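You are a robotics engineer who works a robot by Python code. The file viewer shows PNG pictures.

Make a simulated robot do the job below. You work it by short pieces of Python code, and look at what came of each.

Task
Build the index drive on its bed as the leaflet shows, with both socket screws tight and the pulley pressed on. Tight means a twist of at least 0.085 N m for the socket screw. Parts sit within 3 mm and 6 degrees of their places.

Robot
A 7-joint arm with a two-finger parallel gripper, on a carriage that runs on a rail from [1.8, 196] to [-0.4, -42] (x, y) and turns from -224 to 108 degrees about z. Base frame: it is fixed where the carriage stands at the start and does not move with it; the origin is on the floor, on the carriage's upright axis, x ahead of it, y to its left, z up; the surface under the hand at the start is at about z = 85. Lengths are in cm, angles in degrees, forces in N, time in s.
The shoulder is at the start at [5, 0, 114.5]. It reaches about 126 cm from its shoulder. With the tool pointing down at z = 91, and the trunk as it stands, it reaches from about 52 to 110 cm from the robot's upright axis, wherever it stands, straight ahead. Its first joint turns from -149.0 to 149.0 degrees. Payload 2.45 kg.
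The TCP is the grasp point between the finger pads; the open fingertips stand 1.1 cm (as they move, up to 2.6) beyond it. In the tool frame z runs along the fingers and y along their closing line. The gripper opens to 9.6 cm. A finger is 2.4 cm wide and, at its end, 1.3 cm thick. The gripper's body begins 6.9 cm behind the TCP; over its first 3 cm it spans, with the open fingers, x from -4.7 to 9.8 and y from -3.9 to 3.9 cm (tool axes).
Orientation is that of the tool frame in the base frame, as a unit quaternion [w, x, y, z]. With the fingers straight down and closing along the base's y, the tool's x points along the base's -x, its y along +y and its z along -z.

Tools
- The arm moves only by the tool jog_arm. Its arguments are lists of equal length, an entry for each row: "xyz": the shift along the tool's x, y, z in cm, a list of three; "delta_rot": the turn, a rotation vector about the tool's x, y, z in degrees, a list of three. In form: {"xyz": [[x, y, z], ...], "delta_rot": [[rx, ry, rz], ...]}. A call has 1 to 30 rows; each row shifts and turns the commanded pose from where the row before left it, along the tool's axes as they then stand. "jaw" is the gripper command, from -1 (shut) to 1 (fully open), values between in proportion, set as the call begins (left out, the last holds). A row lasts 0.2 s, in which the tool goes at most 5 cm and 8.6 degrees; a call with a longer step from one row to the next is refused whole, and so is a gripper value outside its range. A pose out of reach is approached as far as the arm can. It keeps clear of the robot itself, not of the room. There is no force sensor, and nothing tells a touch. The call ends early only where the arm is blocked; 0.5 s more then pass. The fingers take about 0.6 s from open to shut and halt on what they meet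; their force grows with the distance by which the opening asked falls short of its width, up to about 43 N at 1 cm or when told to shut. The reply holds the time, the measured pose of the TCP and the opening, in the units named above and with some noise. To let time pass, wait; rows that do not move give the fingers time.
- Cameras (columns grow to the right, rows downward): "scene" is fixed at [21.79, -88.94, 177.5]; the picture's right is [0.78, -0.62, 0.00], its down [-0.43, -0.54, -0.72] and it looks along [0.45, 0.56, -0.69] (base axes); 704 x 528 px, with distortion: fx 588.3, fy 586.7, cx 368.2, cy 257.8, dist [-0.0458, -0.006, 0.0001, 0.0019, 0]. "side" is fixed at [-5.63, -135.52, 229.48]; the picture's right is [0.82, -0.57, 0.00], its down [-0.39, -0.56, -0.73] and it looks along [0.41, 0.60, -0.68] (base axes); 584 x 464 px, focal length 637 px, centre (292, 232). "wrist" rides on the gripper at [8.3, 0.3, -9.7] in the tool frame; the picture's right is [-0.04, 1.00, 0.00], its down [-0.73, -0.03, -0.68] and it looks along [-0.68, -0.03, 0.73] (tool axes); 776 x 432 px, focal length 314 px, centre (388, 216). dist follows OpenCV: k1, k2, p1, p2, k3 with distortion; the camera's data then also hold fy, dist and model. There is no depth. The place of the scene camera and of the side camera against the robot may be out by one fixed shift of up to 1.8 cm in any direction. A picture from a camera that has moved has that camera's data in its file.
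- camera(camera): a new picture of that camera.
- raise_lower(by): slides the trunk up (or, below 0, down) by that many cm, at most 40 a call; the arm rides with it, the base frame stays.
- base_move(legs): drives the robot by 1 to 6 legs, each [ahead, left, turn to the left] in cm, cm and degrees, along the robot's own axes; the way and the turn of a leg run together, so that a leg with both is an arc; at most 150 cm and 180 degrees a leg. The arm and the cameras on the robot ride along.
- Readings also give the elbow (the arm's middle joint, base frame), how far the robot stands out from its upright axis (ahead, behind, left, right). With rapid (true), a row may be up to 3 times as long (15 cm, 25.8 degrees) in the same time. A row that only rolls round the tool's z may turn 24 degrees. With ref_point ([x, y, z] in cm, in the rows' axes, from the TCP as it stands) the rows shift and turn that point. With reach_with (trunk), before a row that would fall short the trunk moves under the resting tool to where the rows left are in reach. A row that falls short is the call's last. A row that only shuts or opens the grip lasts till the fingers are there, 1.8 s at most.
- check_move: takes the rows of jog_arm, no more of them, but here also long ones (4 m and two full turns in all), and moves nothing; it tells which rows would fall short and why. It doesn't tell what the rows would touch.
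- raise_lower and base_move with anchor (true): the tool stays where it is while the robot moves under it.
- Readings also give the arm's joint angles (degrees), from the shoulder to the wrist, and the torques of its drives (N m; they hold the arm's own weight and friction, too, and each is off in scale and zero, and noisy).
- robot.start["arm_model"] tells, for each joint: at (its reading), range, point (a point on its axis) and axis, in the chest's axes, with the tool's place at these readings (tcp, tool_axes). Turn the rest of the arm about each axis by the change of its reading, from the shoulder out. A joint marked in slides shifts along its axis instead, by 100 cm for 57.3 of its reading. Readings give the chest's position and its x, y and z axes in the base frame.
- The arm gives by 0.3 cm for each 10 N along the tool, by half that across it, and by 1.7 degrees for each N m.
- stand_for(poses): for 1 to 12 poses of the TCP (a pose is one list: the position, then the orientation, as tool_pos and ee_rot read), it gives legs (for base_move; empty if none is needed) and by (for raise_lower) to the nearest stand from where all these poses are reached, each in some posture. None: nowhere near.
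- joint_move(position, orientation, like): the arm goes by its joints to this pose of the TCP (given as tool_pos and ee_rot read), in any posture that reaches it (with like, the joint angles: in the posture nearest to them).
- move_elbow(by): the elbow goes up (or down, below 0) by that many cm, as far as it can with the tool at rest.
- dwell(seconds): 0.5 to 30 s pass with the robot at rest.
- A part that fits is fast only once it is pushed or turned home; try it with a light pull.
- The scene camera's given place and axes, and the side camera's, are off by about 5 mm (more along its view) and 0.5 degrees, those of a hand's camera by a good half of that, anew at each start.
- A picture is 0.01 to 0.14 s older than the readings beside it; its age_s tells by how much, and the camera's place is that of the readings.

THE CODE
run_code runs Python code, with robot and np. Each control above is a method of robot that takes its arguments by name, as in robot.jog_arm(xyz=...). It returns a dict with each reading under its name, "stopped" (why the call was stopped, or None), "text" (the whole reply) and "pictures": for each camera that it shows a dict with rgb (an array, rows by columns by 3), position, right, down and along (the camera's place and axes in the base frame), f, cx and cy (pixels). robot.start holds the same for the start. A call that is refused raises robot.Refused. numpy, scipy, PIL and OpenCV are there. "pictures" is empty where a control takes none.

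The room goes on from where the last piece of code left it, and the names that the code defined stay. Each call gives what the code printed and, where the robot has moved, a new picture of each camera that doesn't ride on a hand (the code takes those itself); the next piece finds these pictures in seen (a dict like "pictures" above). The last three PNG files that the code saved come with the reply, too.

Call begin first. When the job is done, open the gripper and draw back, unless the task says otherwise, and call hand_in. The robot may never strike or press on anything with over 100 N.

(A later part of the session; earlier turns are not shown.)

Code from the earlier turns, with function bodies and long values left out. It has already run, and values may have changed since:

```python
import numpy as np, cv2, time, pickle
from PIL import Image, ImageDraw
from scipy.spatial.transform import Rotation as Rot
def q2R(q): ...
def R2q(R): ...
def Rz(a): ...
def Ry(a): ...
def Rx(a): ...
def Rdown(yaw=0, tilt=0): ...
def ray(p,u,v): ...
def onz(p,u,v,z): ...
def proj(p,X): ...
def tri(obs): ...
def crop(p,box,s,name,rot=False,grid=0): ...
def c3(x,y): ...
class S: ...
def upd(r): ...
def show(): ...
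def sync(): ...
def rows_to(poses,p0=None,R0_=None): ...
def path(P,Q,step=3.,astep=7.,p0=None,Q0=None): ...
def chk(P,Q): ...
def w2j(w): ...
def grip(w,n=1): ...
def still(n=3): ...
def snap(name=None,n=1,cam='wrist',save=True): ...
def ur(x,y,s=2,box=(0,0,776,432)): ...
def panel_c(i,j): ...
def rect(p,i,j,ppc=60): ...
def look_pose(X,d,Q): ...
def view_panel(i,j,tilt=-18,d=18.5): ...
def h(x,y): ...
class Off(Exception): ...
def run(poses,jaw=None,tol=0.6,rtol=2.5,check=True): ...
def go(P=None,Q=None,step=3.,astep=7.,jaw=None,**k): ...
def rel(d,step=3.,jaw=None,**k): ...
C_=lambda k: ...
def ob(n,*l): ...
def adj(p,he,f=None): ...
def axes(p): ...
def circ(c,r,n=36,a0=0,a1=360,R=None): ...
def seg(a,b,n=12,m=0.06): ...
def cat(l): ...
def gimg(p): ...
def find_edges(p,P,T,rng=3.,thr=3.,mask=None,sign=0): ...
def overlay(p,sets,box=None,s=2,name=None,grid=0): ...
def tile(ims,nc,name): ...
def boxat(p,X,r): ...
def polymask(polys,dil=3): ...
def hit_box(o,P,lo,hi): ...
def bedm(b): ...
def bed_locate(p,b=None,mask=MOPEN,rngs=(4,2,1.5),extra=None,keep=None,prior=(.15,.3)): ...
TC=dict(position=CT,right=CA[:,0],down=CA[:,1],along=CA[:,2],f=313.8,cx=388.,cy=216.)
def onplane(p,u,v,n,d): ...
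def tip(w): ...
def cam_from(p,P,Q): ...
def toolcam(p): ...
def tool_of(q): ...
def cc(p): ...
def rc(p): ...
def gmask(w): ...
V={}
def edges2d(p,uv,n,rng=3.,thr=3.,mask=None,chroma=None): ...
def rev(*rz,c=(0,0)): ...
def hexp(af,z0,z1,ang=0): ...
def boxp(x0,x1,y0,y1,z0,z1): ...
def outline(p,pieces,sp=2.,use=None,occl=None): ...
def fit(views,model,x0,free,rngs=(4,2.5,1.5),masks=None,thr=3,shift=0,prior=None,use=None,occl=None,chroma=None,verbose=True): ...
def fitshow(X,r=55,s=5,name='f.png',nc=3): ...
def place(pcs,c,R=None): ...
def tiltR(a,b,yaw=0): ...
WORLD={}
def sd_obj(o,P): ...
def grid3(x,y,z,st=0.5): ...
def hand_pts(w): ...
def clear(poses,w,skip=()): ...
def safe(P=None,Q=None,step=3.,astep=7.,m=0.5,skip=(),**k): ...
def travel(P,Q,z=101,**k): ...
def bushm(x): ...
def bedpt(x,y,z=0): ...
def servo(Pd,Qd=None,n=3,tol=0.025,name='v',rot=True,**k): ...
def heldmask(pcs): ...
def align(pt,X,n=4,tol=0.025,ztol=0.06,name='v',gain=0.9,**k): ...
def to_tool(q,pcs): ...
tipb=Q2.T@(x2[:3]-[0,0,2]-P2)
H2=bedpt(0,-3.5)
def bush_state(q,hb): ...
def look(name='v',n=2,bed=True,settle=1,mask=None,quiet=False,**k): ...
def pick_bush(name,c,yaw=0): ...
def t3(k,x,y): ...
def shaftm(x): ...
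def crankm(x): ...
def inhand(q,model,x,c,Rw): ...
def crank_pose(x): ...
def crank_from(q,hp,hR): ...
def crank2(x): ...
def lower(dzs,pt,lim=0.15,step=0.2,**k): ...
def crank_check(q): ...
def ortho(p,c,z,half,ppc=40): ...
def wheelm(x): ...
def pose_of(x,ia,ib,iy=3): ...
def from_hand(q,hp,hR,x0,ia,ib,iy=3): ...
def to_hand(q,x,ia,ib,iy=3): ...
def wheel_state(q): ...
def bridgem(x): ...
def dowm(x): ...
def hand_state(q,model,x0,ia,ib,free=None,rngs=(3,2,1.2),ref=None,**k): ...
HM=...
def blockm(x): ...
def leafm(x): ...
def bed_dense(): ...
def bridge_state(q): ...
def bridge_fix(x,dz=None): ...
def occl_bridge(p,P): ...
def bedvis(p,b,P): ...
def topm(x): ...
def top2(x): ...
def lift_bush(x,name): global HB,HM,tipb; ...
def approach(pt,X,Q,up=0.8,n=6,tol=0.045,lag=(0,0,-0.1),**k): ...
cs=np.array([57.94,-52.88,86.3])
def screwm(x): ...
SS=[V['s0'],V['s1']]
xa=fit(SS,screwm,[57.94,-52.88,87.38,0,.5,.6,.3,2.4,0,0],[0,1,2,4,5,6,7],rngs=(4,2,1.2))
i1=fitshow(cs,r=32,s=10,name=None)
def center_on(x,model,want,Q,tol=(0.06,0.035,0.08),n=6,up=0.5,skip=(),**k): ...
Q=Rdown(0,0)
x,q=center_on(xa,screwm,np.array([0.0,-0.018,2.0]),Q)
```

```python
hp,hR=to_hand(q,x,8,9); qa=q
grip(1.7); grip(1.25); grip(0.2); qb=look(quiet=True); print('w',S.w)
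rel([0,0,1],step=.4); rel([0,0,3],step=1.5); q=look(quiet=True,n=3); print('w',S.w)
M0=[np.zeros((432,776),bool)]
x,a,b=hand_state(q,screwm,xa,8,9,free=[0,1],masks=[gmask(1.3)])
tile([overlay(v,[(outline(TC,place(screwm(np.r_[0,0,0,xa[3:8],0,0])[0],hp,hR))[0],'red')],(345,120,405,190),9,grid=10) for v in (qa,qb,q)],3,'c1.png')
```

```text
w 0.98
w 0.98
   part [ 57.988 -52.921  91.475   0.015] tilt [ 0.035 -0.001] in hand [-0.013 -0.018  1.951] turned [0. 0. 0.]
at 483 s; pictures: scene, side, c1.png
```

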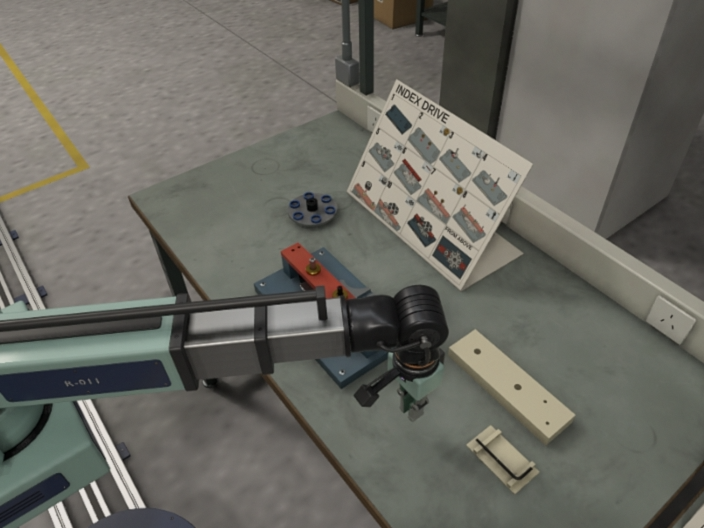

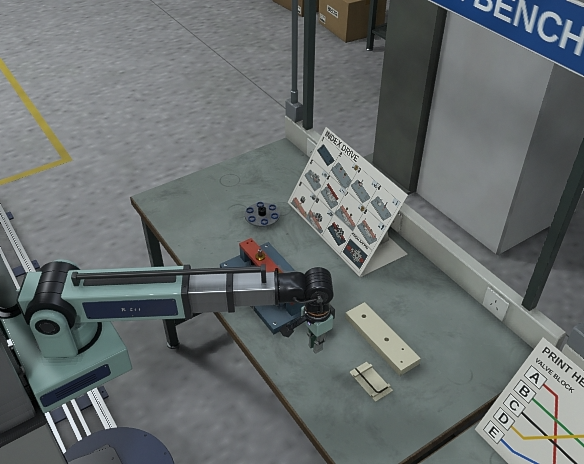

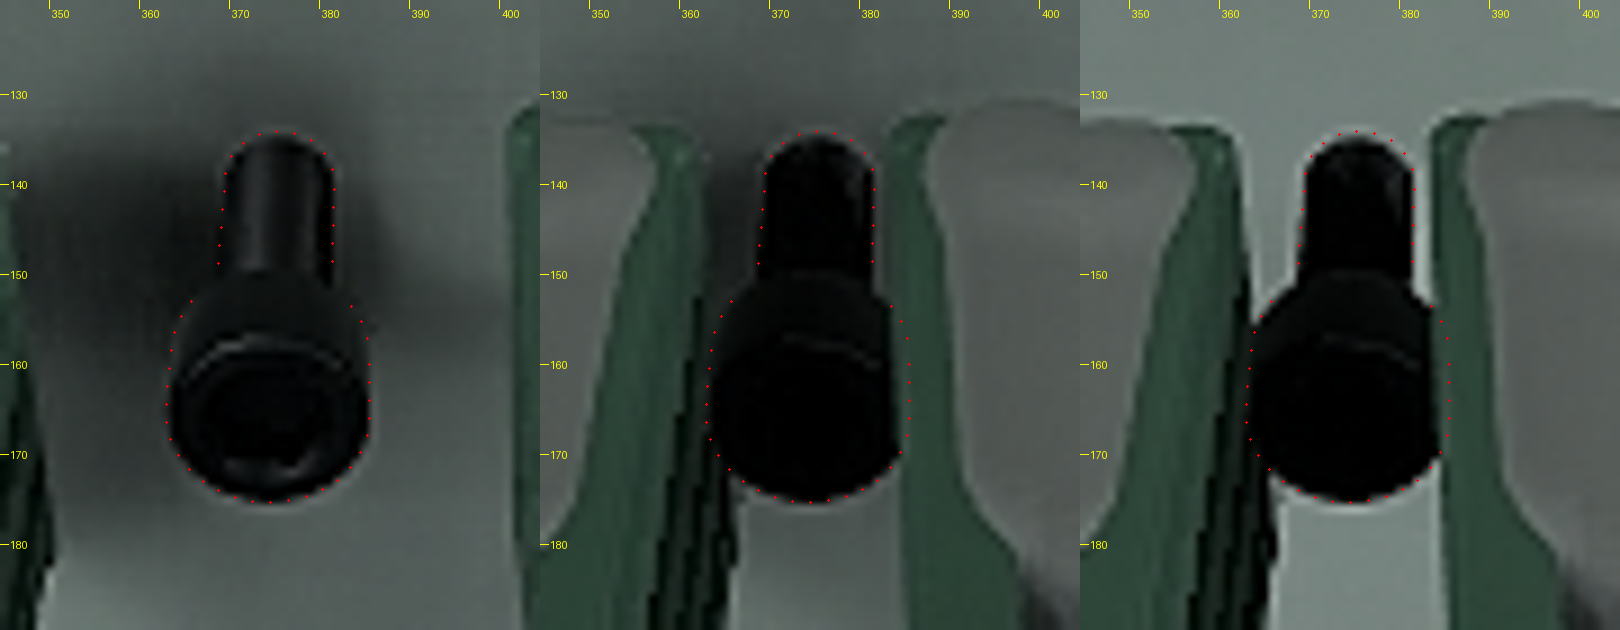

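```python
WORLD.pop('sA',None)
hp=np.array([-0.012,-0.018,1.955]); tips=hp+[0,0,2.38]; HM=heldmask([hp+rev((.5,0),(.5,.6),(.3,2.4))])
SR=np.array([62.545,-36.582,93.58]); SL=np.array([62.755,-10.583,93.58])
Q=Rdown(0,0); print(travel(SR+[0,0,1.5]-Q@tips,Q,z=100)); q=look(mask=HM); lag=tool_of(q)[0]-S.cp
q=approach(tips,SR+[0,0,.25],Q,mask=HM,tol=0.03,lag=lag,n=8)
a=overlay(q,[(circ(SR,.33)[0],'yellow')],(335,100,415,190),8,grid=10)
q=lower([.3,.2,.3,.3,.2,.15,.15,.15],tips,mask=HM,lim=lag[2]+0.13,step=.15)
tile([a,overlay(q,[(circ(SR,.33)[0],'yellow')],(335,100,415,190),8,grid=10)],2,'c1.png')
```

```text
[('bridge', 3.27), ('postR', 3.67), ('shaft', 6.45), ('bush4', 6.62)]
v n 443 med 0.17 tool [ 62.426 -36.467  99.385] -cmd [-0.107  0.097 -0.03 ] rot [-0.06  0.06 -0.26] sd 0.007 fix [-0.01  0.01  0.13]
   miss [-0.004  0.136  0.097] n 400 sd 0.006 rot [-0.06  0.06 -0.26]
   miss [ 0.013 -0.01   0.021] n 405 sd 0.006 rot [-0.06  0.08 -0.25]
pt [ 62.527 -36.57   93.498] lag [-0.117  0.005 -0.139] rot [-0.06  0.07 -0.25] n 404 tq [-1.3 21.4  2.3  1.4 -0.2  0.4]
pt [ 62.522 -36.573  93.283] lag [-0.12   0.003 -0.154] rot [-0.07  0.09 -0.25] n 405 tq [-1.4 22.   2.4  1.8 -0.2  0.4]
pt [ 62.52  -36.572  92.991] lag [-0.122  0.003 -0.147] rot [-0.06  0.09 -0.24] n 397 tq [-1.9 21.2  2.3  1.  -0.3  0.4]
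pt [ 62.521 -36.577  92.722] lag [-0.123 -0.002 -0.116] rot [-0.06  0.08 -0.24] n 393 tq [-1.6 20.9  2.5  0.9 -0.2  0.3]
pt [ 62.52  -36.575  92.546] lag [-0.125  0.    -0.092] rot [-0.06  0.06 -0.25] n 395 tq [-1.5 21.3  1.8  1.  -0.2  0.4]
pt [ 62.535 -36.606  92.326] lag [-0.11  -0.028 -0.161] rot [-0.1   0.06 -0.25] n 387 tq [-1.4 22.   1.9  0.3  0.   0.2]
pt [ 62.535 -36.606  92.326] lag [-0.11  -0.031 -0.012] rot [-0.07  0.06 -0.23] n 388 tq [-1.6 20.   1.   0.1 -0.2  0.2]
pt [ 62.537 -36.607  92.322] lag [-0.114 -0.031  0.134] rot [-0.08 -0.02 -0.23] n 388 tq [-1.2 17.9  0.9  0.1 -0.2  0.2]
at 501 s; pictures: scene, side, c1.png
```

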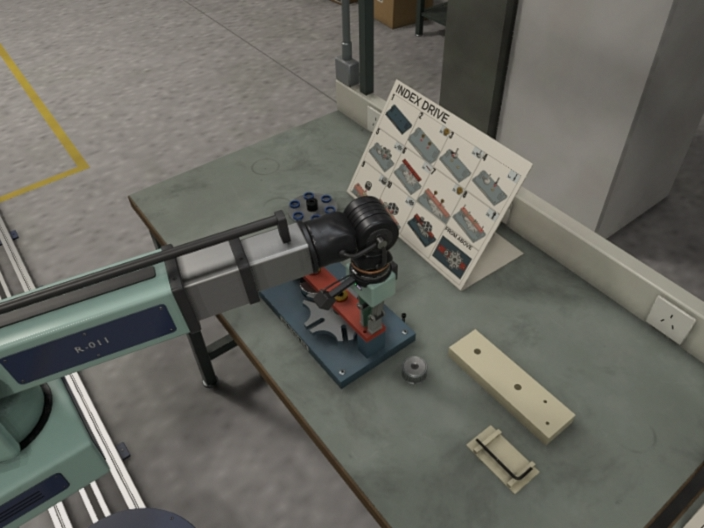

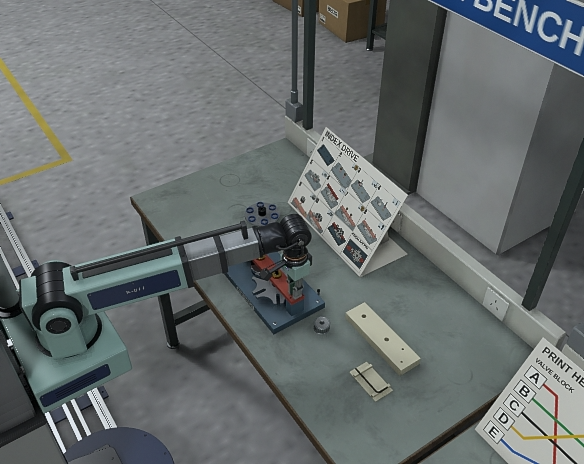

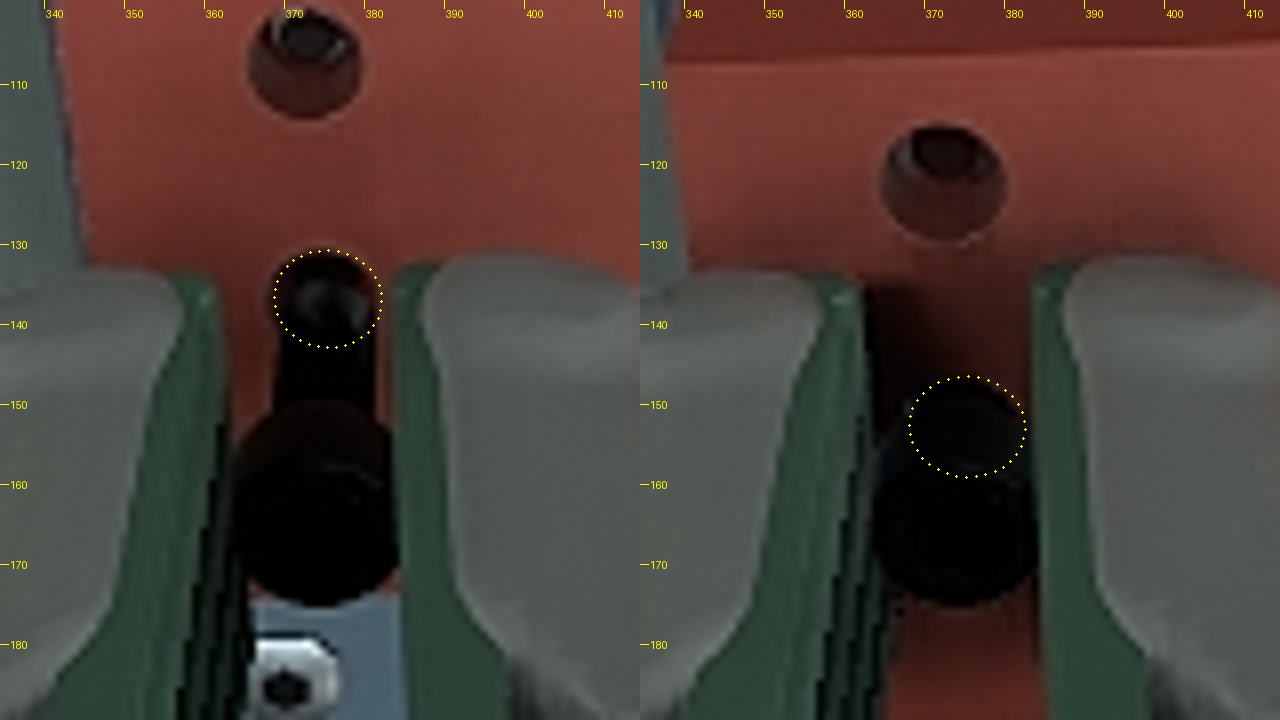

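```python
def yaw_of(R): return np.degrees(np.arctan2(-R[1,0],-R[0,0]))
def roll(d,astep=20,dz=0,jaw=None):
    # d>0: clockwise from above
    n=int(np.ceil(abs(d)/(astep if dz==0 else min(astep,8))-1e-9))
    return run([(S.cp+[0,0,dz*i/n],S.cR@Rz(d*i/n)) for i in range(1,n+1)],jaw=jaw,tol=1.0)
def tq7(n=8):
    v=[]
    for i in range(n): upd(robot.dwell(seconds=0.5)); v.append(S.tq[6])
    return np.mean(v),np.std(v)/np.sqrt(n)
def sstate(pt,n=6,**k):
    t=tq7(n); q=look(quiet=True,settle=0,**k); P,Q=tool_of(q)
    print('yaw %.1f q7 %.1f'%(yaw_of(S.cR),S.q[6]),'pt',P+Q@pt,'lag',P-S.cp,'rot',Rot.from_matrix(Q@S.cR.T).as_rotvec(degrees=True).round(2),'n',q['nok'],'t7 %.3f+-%.3f'%t,'t2 %.1f'%S.tq[1],'w',S.w); return q
rel([0.01,0.01,.1],step=.1); sstate(tips,n=12,mask=HM)
for i in range(4):
    roll(45,astep=8); q=sstate(tips,mask=HM)
overlay(q,[(q['E'],'yellow')],name='c1.png')
```

```text
yaw -0.0 q7 -15.7 pt [ 62.536 -36.606  92.324] lag [-0.127 -0.043  0.037] rot [-0.04 -0.04 -0.25] n 388 t7 0.062+-0.010 t2 17.9 w 0.98
yaw -45.0 q7 29.5 pt [ 62.529 -36.614  92.336] lag [-0.116 -0.038  0.049] rot [-0.18 -0.04 -0.42] n 231 t7 -0.003+-0.019 t2 19.0 w 0.98
yaw -90.0 q7 74.4 pt [ 62.549 -36.607  92.318] lag [-0.073 -0.048  0.03 ] rot [-0.07  0.1  -0.31] n 212 t7 0.028+-0.017 t2 19.4 w 0.98
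yaw -135.0 q7 119.4 pt [ 62.554 -36.612  92.257] lag [-0.096 -0.073 -0.031] rot [-0.02 -0.31 -0.34] n 210 t7 0.038+-0.006 t2 19.1 w 0.98
yaw 180.0 q7 164.5 pt [ 62.53  -36.595  92.213] lag [-0.119 -0.053 -0.075] rot [-0.25 -0.18 -0.41] n 254 t7 0.035+-0.020 t2 19.1 w 0.98
at 527 s; pictures: scene, side, c1.png
```

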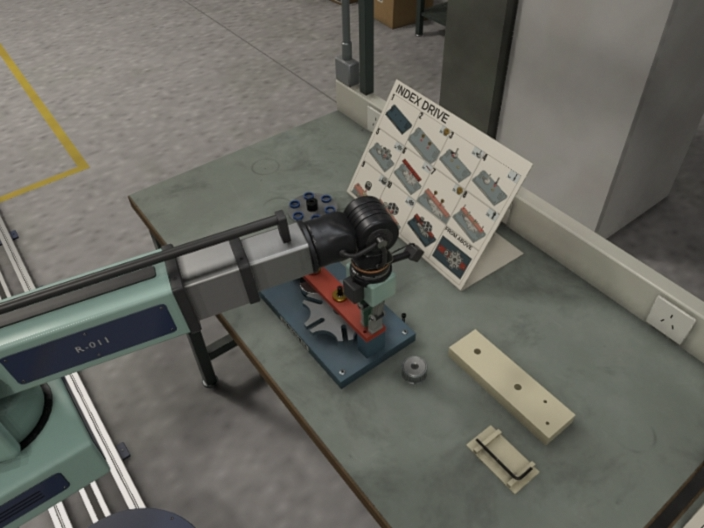

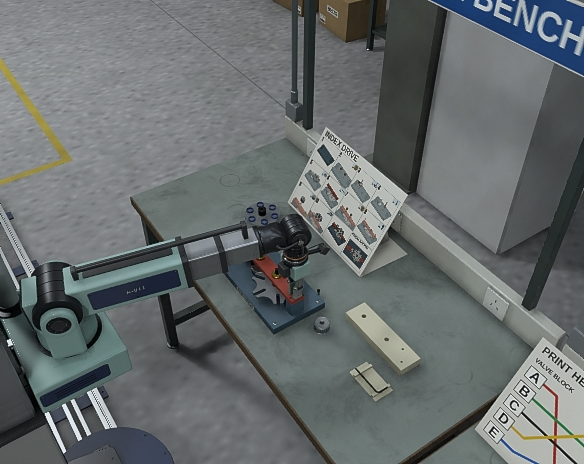

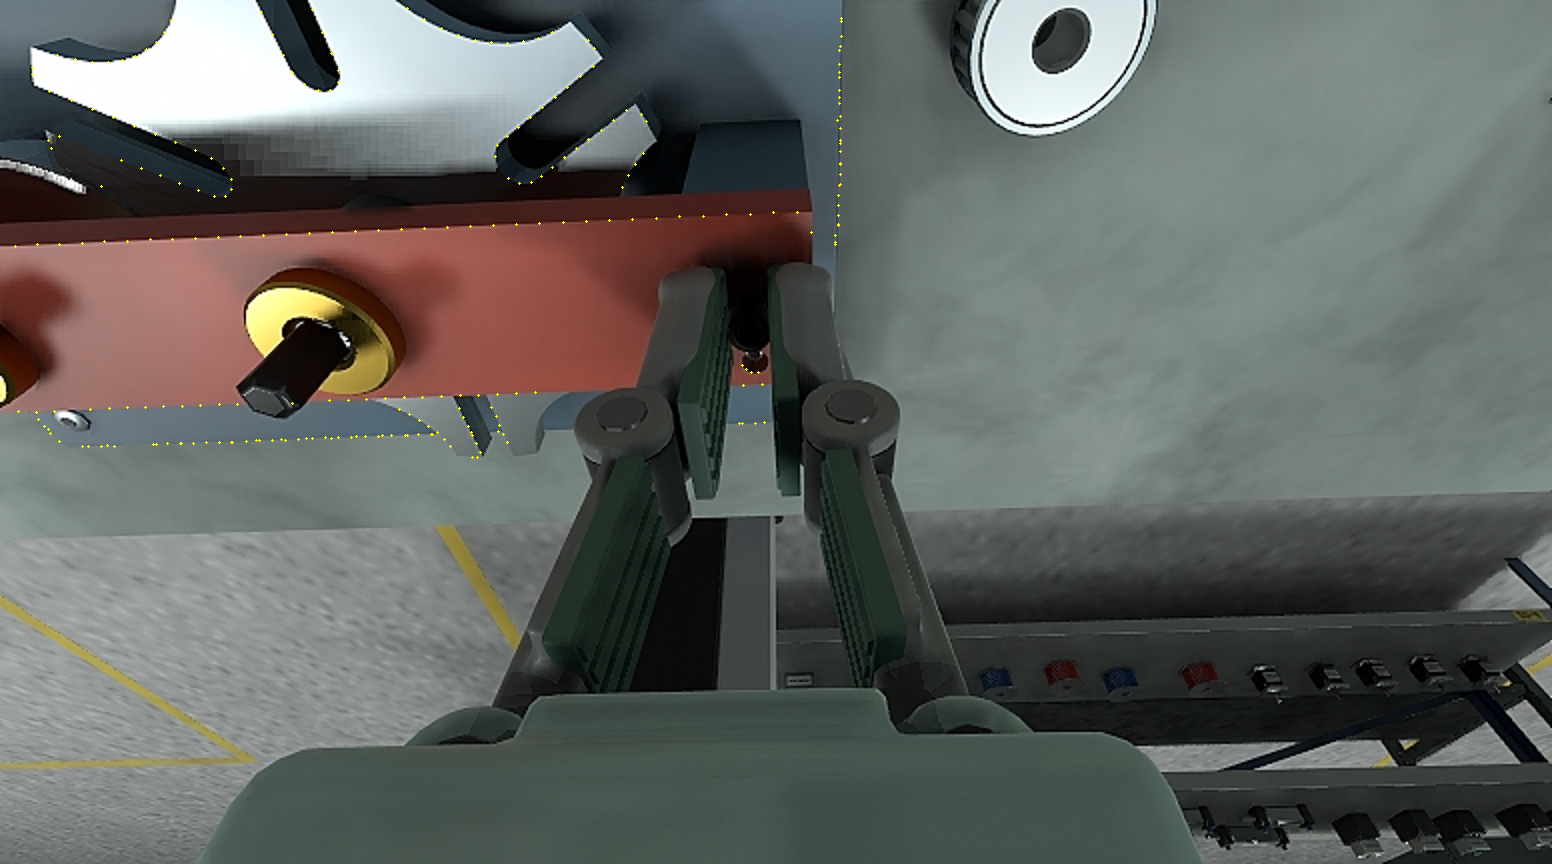

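```python
def headm(x):
    return place([rev((.44,0),(.488,-.05),(.488,-.6))],x[:3]),None
def head_z(q,c,z0,show=None):
    x=fit([q],headm,[c[0],c[1],z0],[2],rngs=(4,2,1.2),verbose=False,chroma=(1,0,0)); 
    if show: fitshow(x[:3],r=30,s=10,name=show)
    return x[2]
grip(2.2); roll(-180); q=look(n=3); SRc=np.array([62.538,-36.6]); print(head_z(q,SRc,94.6,'c1.png'))
```

```text
v n 406 med 0.18 tool [ 62.51  -36.565  96.507] -cmd [-0.138 -0.023 -0.116] rot [ 0.09 -0.06 -0.06] sd 0.005 fix [-0.1  -0.01 -0.04]
94.64532098452621
at 531 s; pictures: scene, side, c1.png
```

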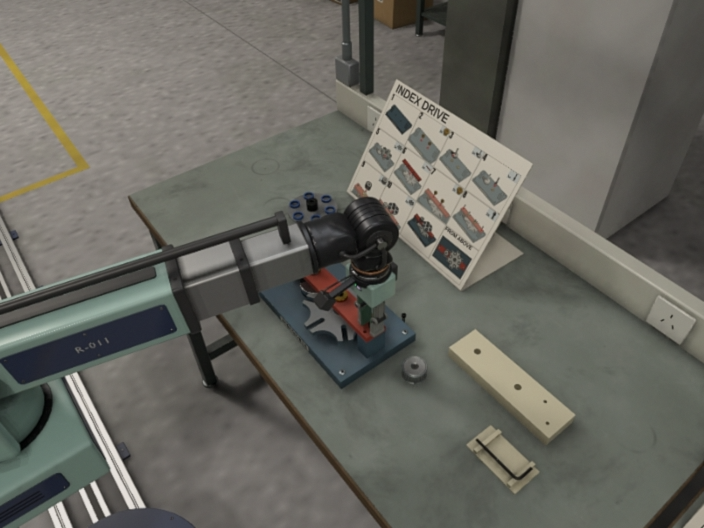

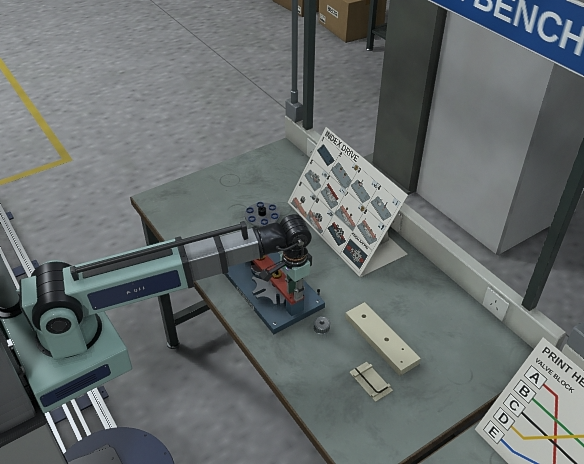

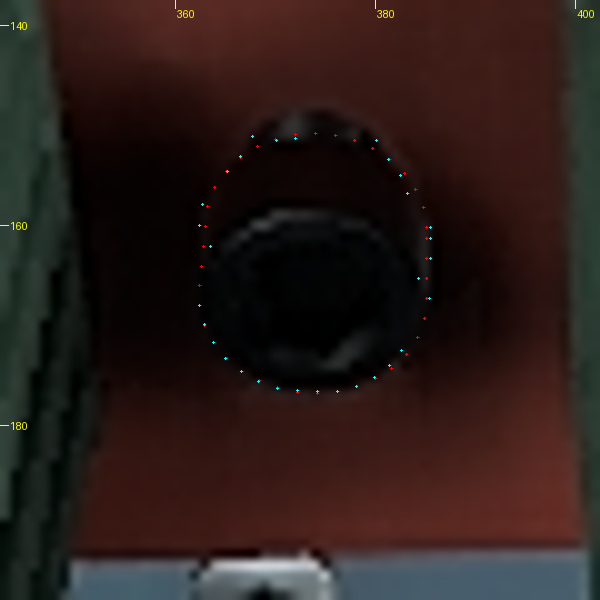

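```python
def set_yaw(y):
    cur=-(S.q[6]+S.q[0])   # unwrapped
    cur=yaw_of(S.cR)+360*np.round((cur-yaw_of(S.cR))/360)
    if abs(cur-y)>1e-6: roll(cur-y,astep=22)
def recentre(c,z):
    for i in range(4):
        q=look(quiet=True); P,Q=tool_of(q); e=np.array([c[0],c[1],z])-(P+Q@[0,-0.015,2]*np.array([1,1,0]))
        if np.abs(e[:2]).max()<0.04 and abs(e[2])<0.05: break
        go(S.cp+e*(1 if i==0 else .7)+[0,0,.3]); rel([0,0,-.3],step=.3)
    print('   recentre miss',e); return q
def stroke(c,zh,y0,y1,w=0.6,press=0.08,name=None):
    recentre(c,max(zh+1.98,96.42)); z=S.cp[2]
    set_yaw(y0); grip(w); rel([0,0,-press]); set_yaw(y1); t=tq7(8); w_=S.w
    grip(2.4); go([S.cp[0],S.cp[1],z]); set_yaw(0); q=look(quiet=True,n=3); zn=head_z(q,c,zh-0.1*(y0-y1)/360,name)
    print('head %.3f -> %.3f'%(zh,zn),'t7 %.3f+-%.3f'%t,'w',w_); return zn
zh=94.645
for i in range(3): zh=stroke(SRc,zh,148,-180,name='c1.png')
```

```text
recentre miss [-0.032  0.018  0.045]
head 94.645 -> 94.538 t7 0.020+-0.011 w 0.96
   recentre miss [ 0.002 -0.037 -0.   ]
head 94.538 -> 94.470 t7 0.036+-0.012 w 0.95
   recentre miss [0.02  0.011 0.006]
head 94.470 -> 94.367 t7 0.031+-0.013 w 0.99
at 584 s; pictures: scene, side, c1.png
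```

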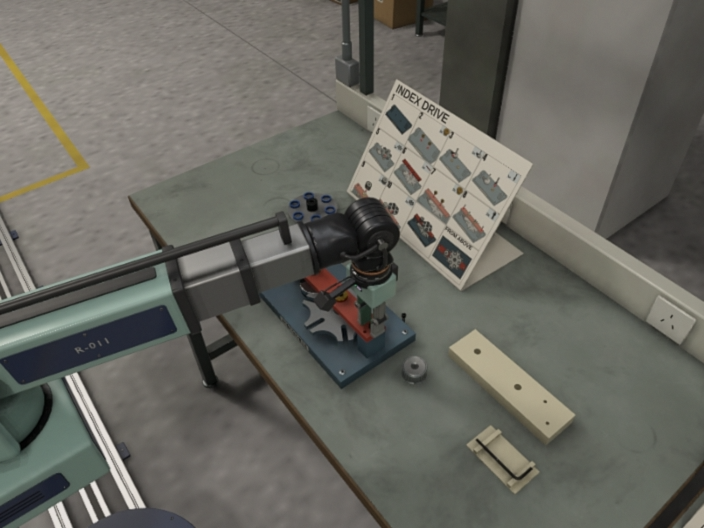

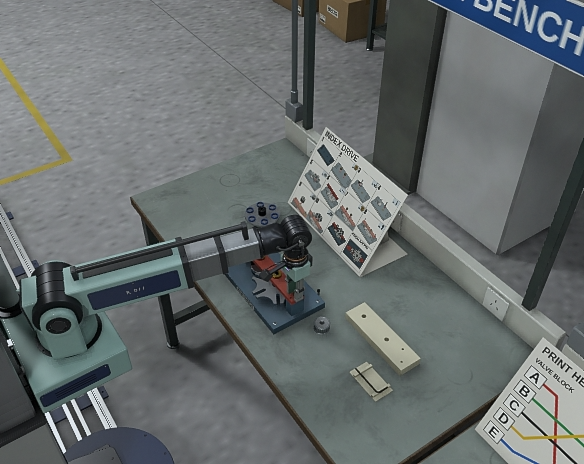

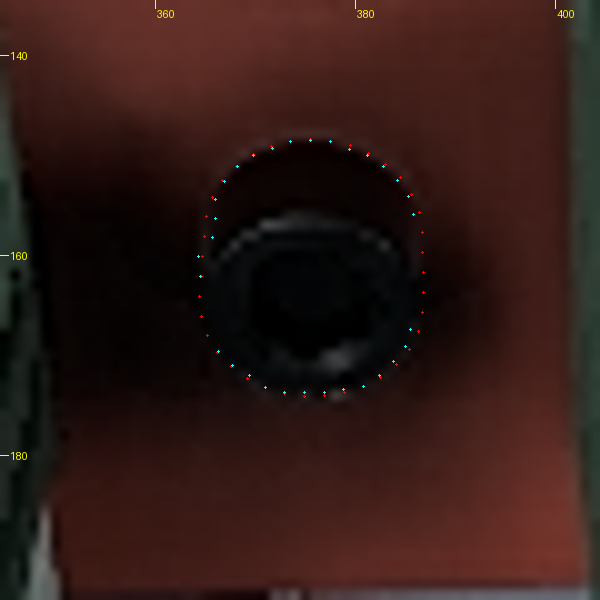

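```python
zh=stroke(SRc,zh,148,-180,name='c1.png')
def feel(y0,y1,d=20,lim=0.09,n=5,base=0.03):
    y=y0; out=[]
    while y>y1+1e-6:
        y=max(y-d,y1); set_yaw(y); t,_=tq7(n); out.append((round(y),round(t-base,3)))
        if abs(t-base)>lim:
            t,_=tq7(10); out.append(('again',round(t-base,3)))
            if abs(t-base)>lim*.8: break
    print(out,'w',S.w); return y
recentre(SRc,96.38); zc=S.cp[2]; set_yaw(148); print('base',tq7(16)); grip(0.6); rel([0,0,-.06]); y=feel(148,-180,lim=0.06)
```

```text
recentre miss [-0.004 -0.029  0.007]
head 94.367 -> 94.285 t7 0.033+-0.009 w 1.0
   recentre miss [-0.007  0.002 -0.001]
base (np.float64(0.035), np.float64(0.006959705453537528))
[(128, np.float64(0.022)), (108, np.float64(0.016)), (88, np.float64(0.022)), (68, np.float64(0.006)), (48, np.float64(0.002)), (28, np.float64(0.004)), (8, np.float64(0.016)), (-12, np.float64(0.016)), (-32, np.float64(0.022)), (-52, np.float64(0.008)), (-72, np.float64(0.01)), (-92, np.float64(0.026)), (-112, np.float64(-0.002)), (-132, np.float64(0.022)), (-152, np.float64(0.008)), (-172, np.float64(0.038)), (-180, np.float64(0.026))] w 0.97
at 673 s; pictures: scene, side, c1.png
```

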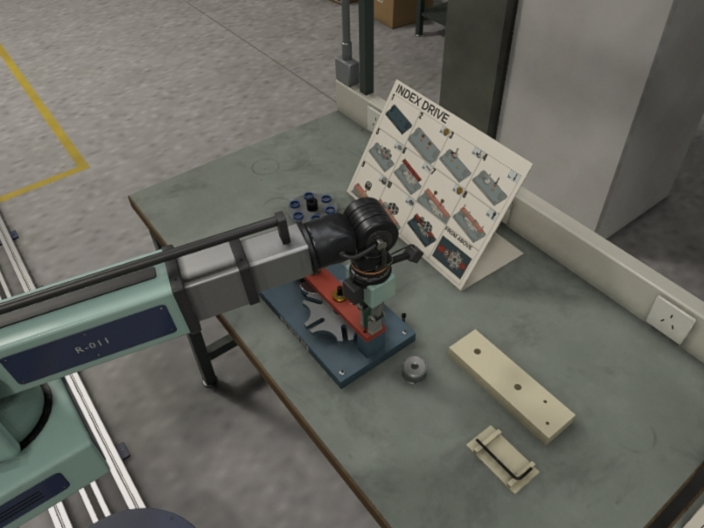

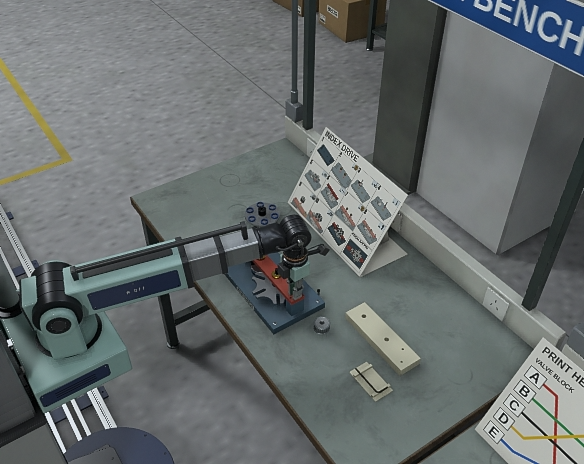

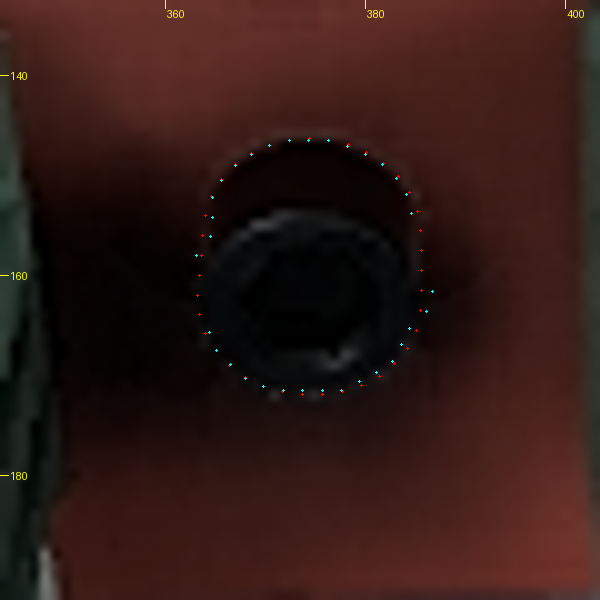

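```python
grip(2.4); go([S.cp[0],S.cp[1],zc]); set_yaw(0); q=look(quiet=True,n=3); print(head_z(q,SRc,94.19,'c1.png'))
recentre(SRc,96.35); zc=S.cp[2]; set_yaw(148); grip(0.6); y=feel(148,-32,d=15,lim=0.07,n=6,base=0.033)
```

```text
94.2076408590702
   recentre miss [0.012 0.003 0.028]
[(133, np.float64(-0.01)), (118, np.float64(0.032)), (103, np.float64(0.04)), (88, np.float64(0.017)), (73, np.float64(-0.036)), (58, np.float64(0.039)), (43, np.float64(0.029)), (28, np.float64(0.004)), (13, np.float64(-0.058)), (-2, np.float64(0.05)), (-17, np.float64(-0.013)), (-32, np.float64(-0.005))] w 1.02
at 727 s; pictures: scene, side, c1.png
```

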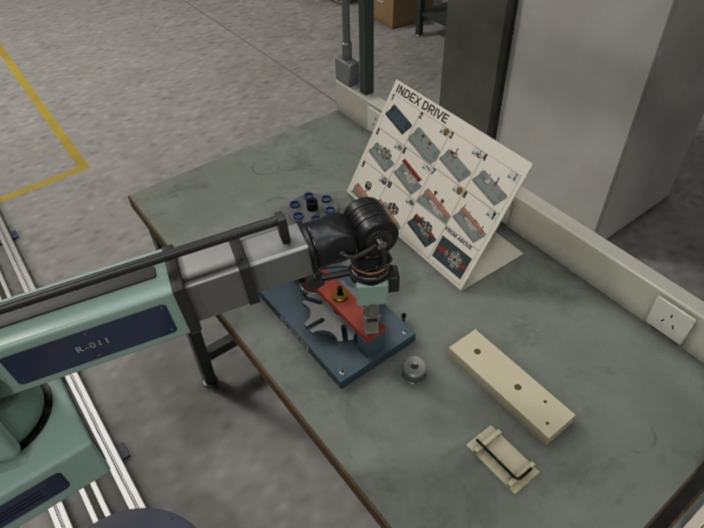

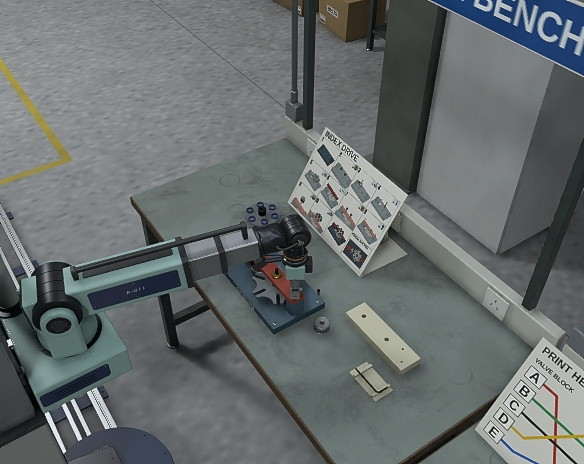

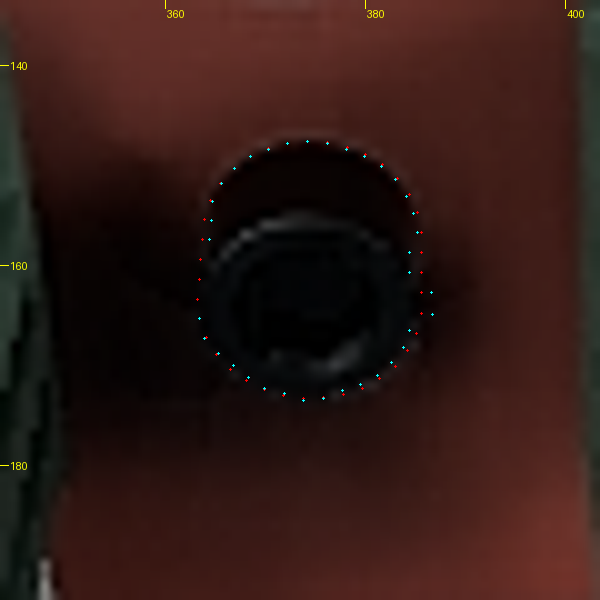

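```python
grip(0.0); y=feel(-32,-122,d=7.5,lim=0.15,n=6,base=0.033)
grip(2.4); set_yaw(0); q=look(quiet=True,n=6); print(head_z(q,SRc,94.19,'c1.png'))
im=q['rgb'][140:185,350:398].astype(float); Image.fromarray(np.clip((im/60)**.7*255,0,255).astype(np.uint8)).resize((720,675),Image.BICUBIC).save('c2.png')
```

```text
[(-40, np.float64(-0.045)), (-47, np.float64(-0.031)), (-54, np.float64(0.044)), (-62, np.float64(0.057)), (-70, np.float64(0.044)), (-77, np.float64(0.064)), (-84, np.float64(0.055)), (-92, np.float64(0.049)), (-100, np.float64(0.114)), (-107, np.float64(0.079)), (-114, np.float64(0.129)), (-122, np.float64(0.119))] w 0.92
94.19024147901013
at 776 s; pictures: scene, side, c1.png, c2.png
```

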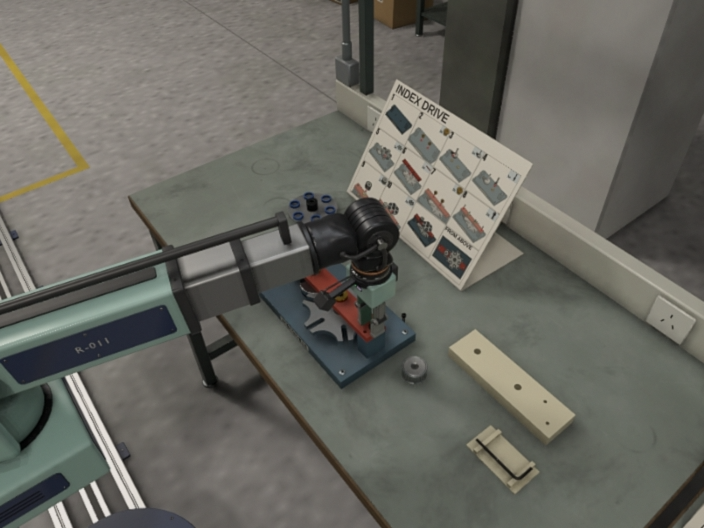

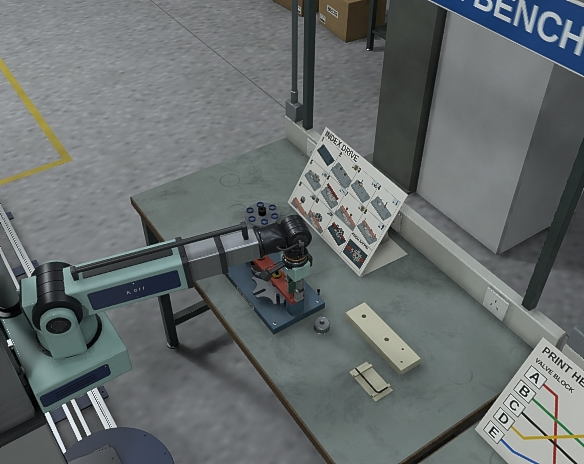

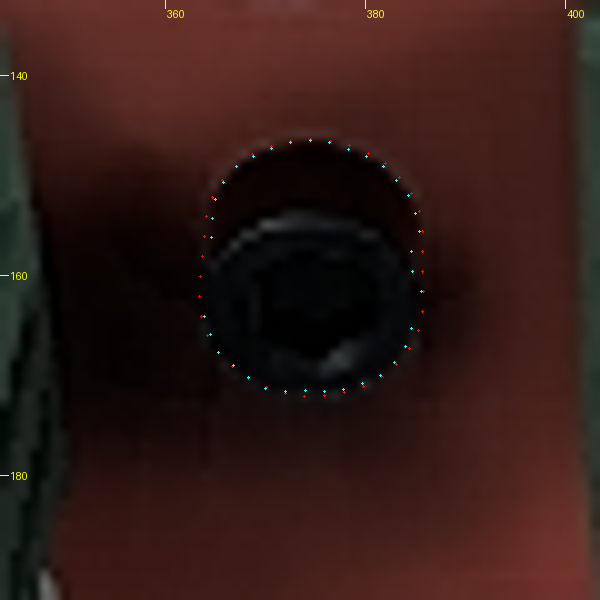

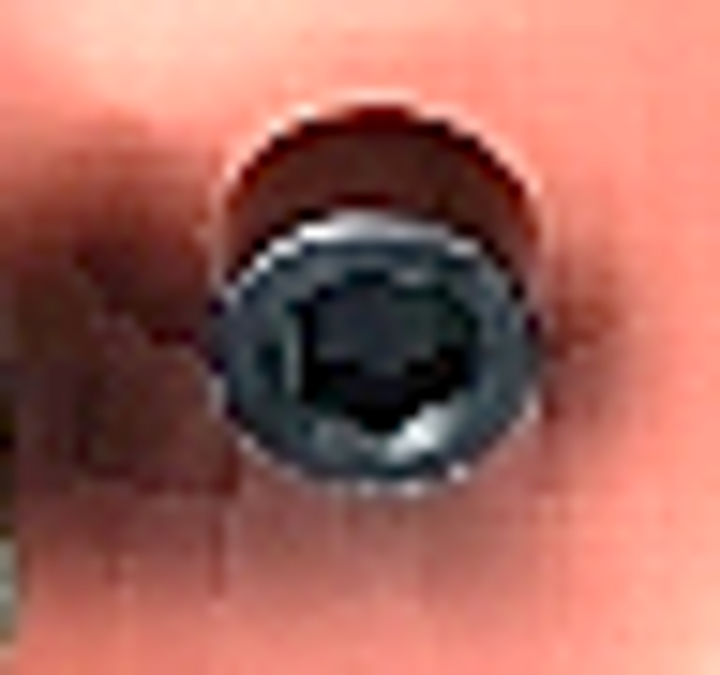

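```python
def sock(q,c,z=94.19,half=0.7,ppc=400):
    o=ortho(q,c,z,half,ppc).astype(float); g=o[...,1:].mean(2); return np.repeat(np.clip((g/40)**.8*255,0,255).astype(np.uint8)[...,None],3,2)
s_before=sock(q,SRc)
recentre(SRc,96.35); set_yaw(-2); b0=tq7(30); print('base',b0); grip(0.0); print('closed',tq7(12),S.w)
for y in (-4,-7,-10,-13,-16,-19,-22,-25):
    set_yaw(y); t=tq7(14); print(y,'%.3f +- %.3f'%(t[0]-b0[0],t[1]),'w',S.w,'q7',S.q[6])
    if t[0]-b0[0]>0.145: break
yR=y
grip(2.4); set_yaw(0); q=look(quiet=True,n=6); print(head_z(q,SRc,94.19))
tile([s_before,sock(q,SRc)],2,'c1.png')
```

```text
recentre miss [-0.009  0.009 -0.014]
base (np.float64(0.03000000000000001), np.float64(0.005120763831912406))
closed (np.float64(0.09749999999999999), np.float64(0.009510593508761107)) 0.87
-4 0.087 +- 0.013 w 0.87 q7 -11.6
-7 0.082 +- 0.017 w 0.86 q7 -8.7
-10 0.101 +- 0.015 w 0.87 q7 -5.8
-13 0.099 +- 0.011 w 0.89 q7 -2.5
-16 0.120 +- 0.015 w 0.89 q7 0.4
-19 0.101 +- 0.011 w 0.89 q7 3.5
-22 0.102 +- 0.016 w 0.87 q7 6.5
-25 0.109 +- 0.013 w 0.88 q7 9.5
94.19806579264525
at 864 s; pictures: scene, side, c1.png
```

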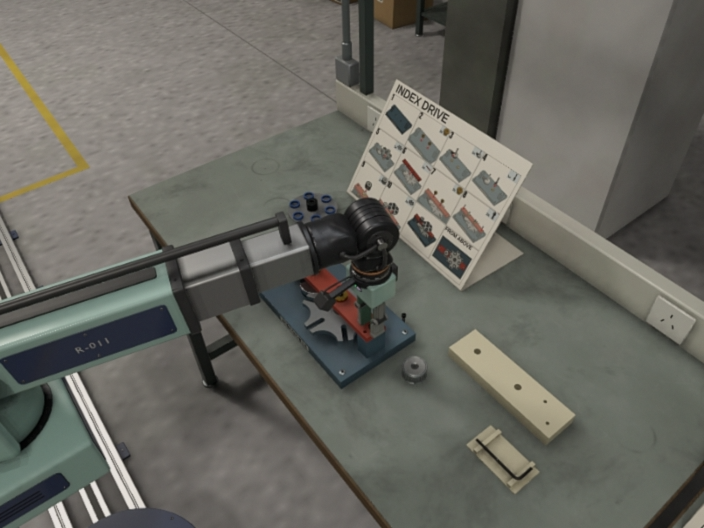

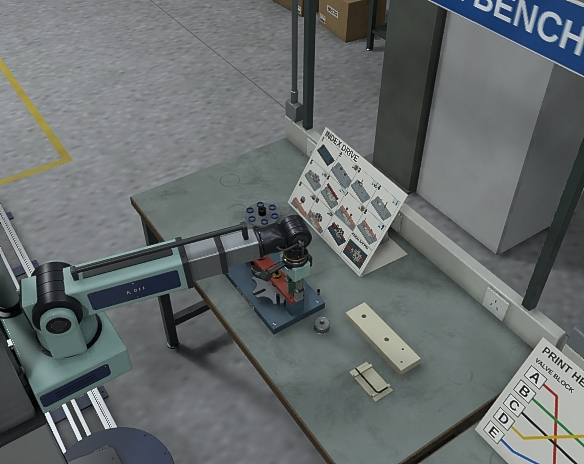

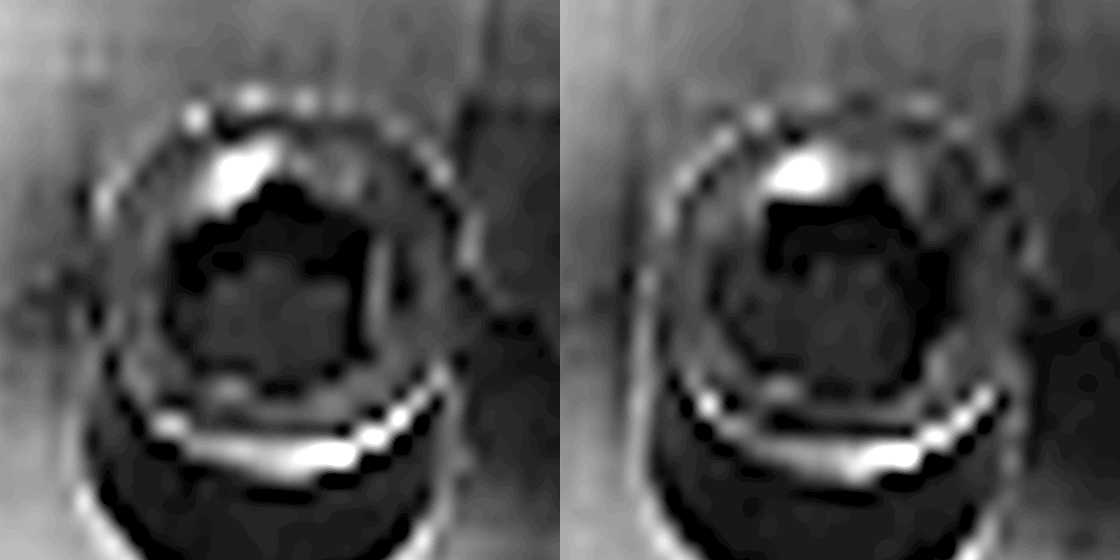

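```python
s_before=sock(q,SRc)
recentre(SRc,96.35); set_yaw(-23); grip(0.0); print('closed',tq7(12),S.w)
for y in (-31,-39,-47,-55,-63,-71):
    set_yaw(y); t0=S.tq[6]; t=tq7(20); print(y,'%.3f +- %.3f'%(t[0]-0.032,t[1]),'first %.2f'%t0,'w',S.w,'q7',S.q[6])
    if t[0]-0.032>0.138: break
yR=y
grip(2.4); set_yaw(0); q=look(quiet=True,n=6); print(head_z(q,SRc,94.19))
tile([s_before,sock(q,SRc)],2,'c1.png')
```

```text
recentre miss [ 0.016 -0.021  0.03 ]
closed (np.float64(0.1075), np.float64(0.012699792211773477)) 0.87
-31 0.093 +- 0.012 first 0.43 w 0.95 q7 15.4
-39 0.069 +- 0.011 first 0.26 w 0.93 q7 23.4
-47 0.093 +- 0.012 first 0.29 w 0.96 q7 31.4
-55 0.034 +- 0.013 first 0.21 w 0.99 q7 39.5
-63 -0.003 +- 0.011 first 0.17 w 0.99 q7 47.8
-71 -0.033 +- 0.008 first 0.09 w 0.94 q7 55.7
94.19963594476474
at 941 s; pictures: scene, side, c1.png
```

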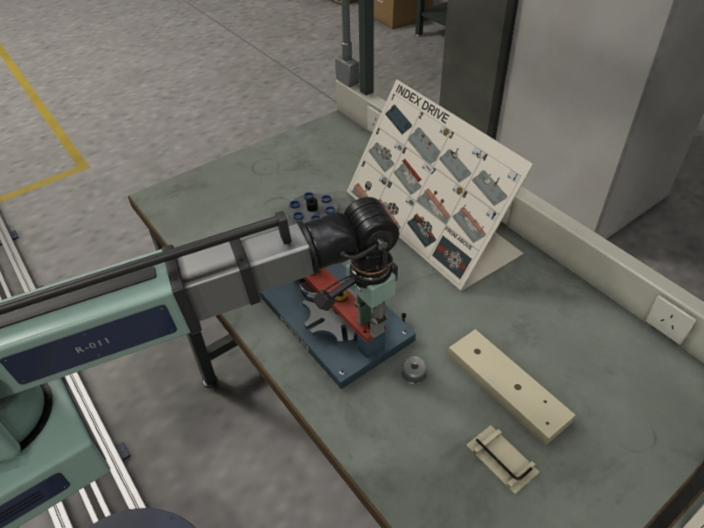

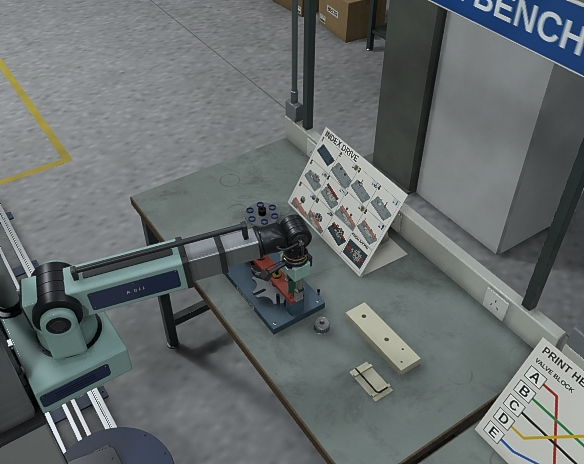

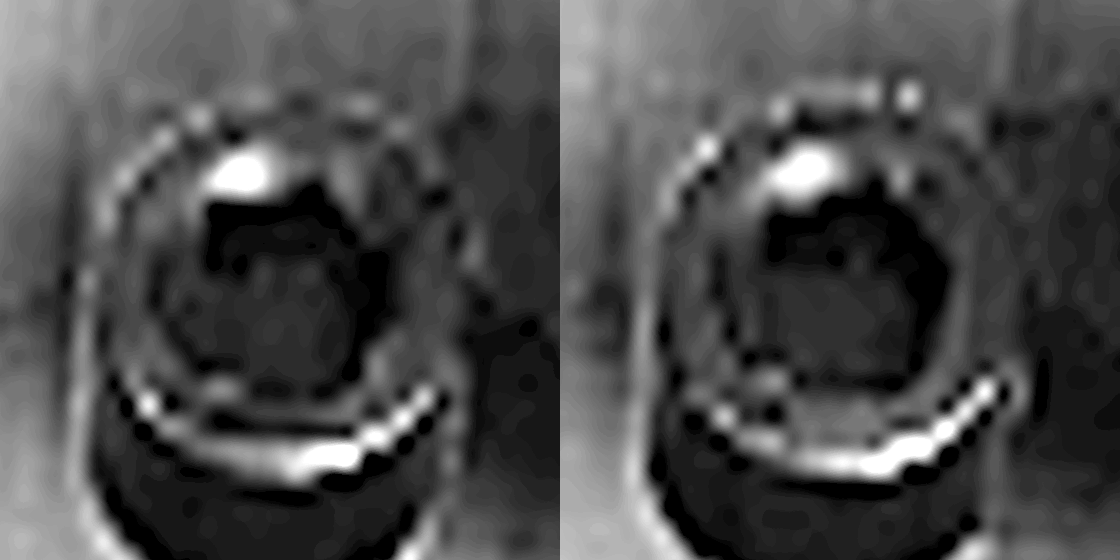

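```python
rel([0,0,1.0]); v=[]
for i in range(14):
    roll(8); v.append(S.tq[6]); 
    if i%2: upd(robot.dwell(seconds=.5)); v.append(('rest',S.tq[6]))
print(v); v=[]
for i in range(8): roll(3); v.append(S.tq[6]); upd(robot.dwell(seconds=.5))
print(v); set_yaw(0)
```

```text
[np.float64(0.12), np.float64(0.1), ('rest', np.float64(0.0)), np.float64(0.07), np.float64(0.12), ('rest', np.float64(0.05)), np.float64(0.17), np.float64(0.06), ('rest', np.float64(0.01)), np.float64(0.11), np.float64(0.0), ('rest', np.float64(-0.08)), np.float64(0.03), np.float64(0.08), ('rest', np.float64(0.0)), np.float64(0.06), np.float64(0.12), ('rest', np.float64(0.08)), np.float64(0.04), np.float64(0.12), ('rest', np.float64(0.02))]
[np.float64(0.09), np.float64(0.1), np.float64(0.02), np.float64(0.07), np.float64(0.04), np.float64(0.05), np.float64(0.05), np.float64(0.07)]
at 968 s; pictures: scene, side
```

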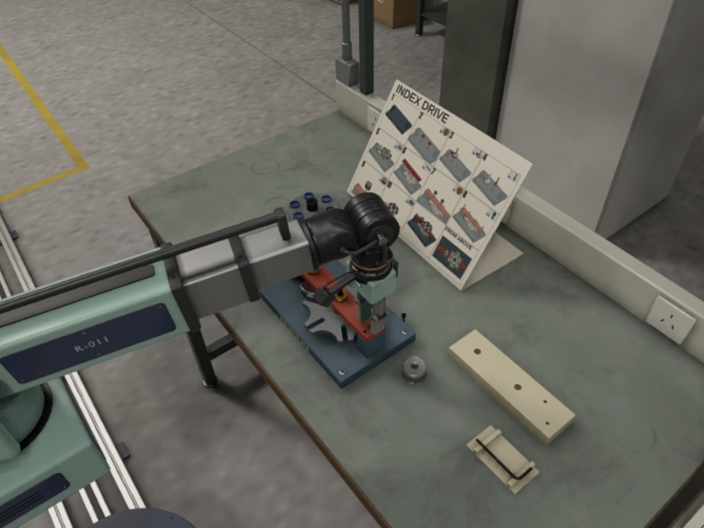

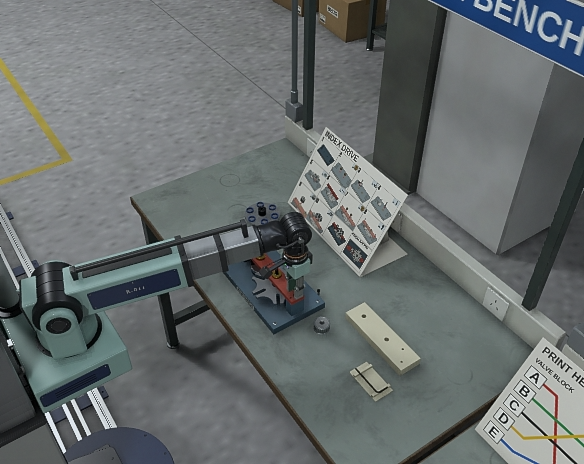

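```python
WORLD['screwR']=('cyl',SRc,.5,93.5,94.2); WORLD['sB']=('cyl',(72.74,-34.11),.5,85,87.4); WORLD['bed']=('box',(53.5,-39.2,85),(71.6,-8,87.4))
rel([0,0,4]); safe([76,-34.1,101],Rdown(-90,0),astep=8); Q=Rdown(-180,0); safe([76,-34.1,101],Q,astep=8); print(safe([75.5,-34.1,92],Q)); q0=look('sb0',n=3)
xB=xa.copy(); xB[:3]=[72.74,-34.11,87.4]
xB=fit([q0,V['r1'],V['r0']],screwm,xB,[0,1,2],rngs=(4,2,1.2)); fitshow(xB[:3]-[0,0,1],r=32,s=8,name='c2.png'); xB[2]=87.405
print(safe([xB[0]+.45+.1,xB[1],91.2],Q))
x,q=center_on(xB,screwm,np.array([-0.45,-0.018,2.0]),Q,tol=(0.1,0.035,0.08))
overlay(q,[(q['E'],'yellow'),(outline(q,screwm(x)[0])[0],'red')],name='c1.png')
```

```text
[('sB', 2.48), ('bed', 3.36), ('table', 4.4), ('wheel', 4.71)]
sb0 n 214 med 0.12 tool [ 75.407 -34.279  91.707] -cmd [-0.093 -0.179 -0.293] rot [ 0.22 -0.01 -0.65] sd 0.010 fix [-0.18 -0.09 -0.04]
fit [ 72.809 -34.187  87.398   0.      0.488   0.6     0.293   2.38    0.      0.   ] sd [0.006 0.006 0.014] med 0.27 n 90 
[('bed', 1.32), ('sB', 1.36), ('wheel', 2.77), ('table', 3.6)]
   in hand [-0.361 -0.095  3.555] part [ 72.829 -34.18   87.405] n 190
   in hand [-0.41  -0.055  2.071] part [ 72.821 -34.172  87.405] n 186
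   in hand [-0.52  -0.009  2.015] part [ 72.82  -34.17   87.405] n 180
at 981 s; pictures: scene, side, c2.png, c1.png
```

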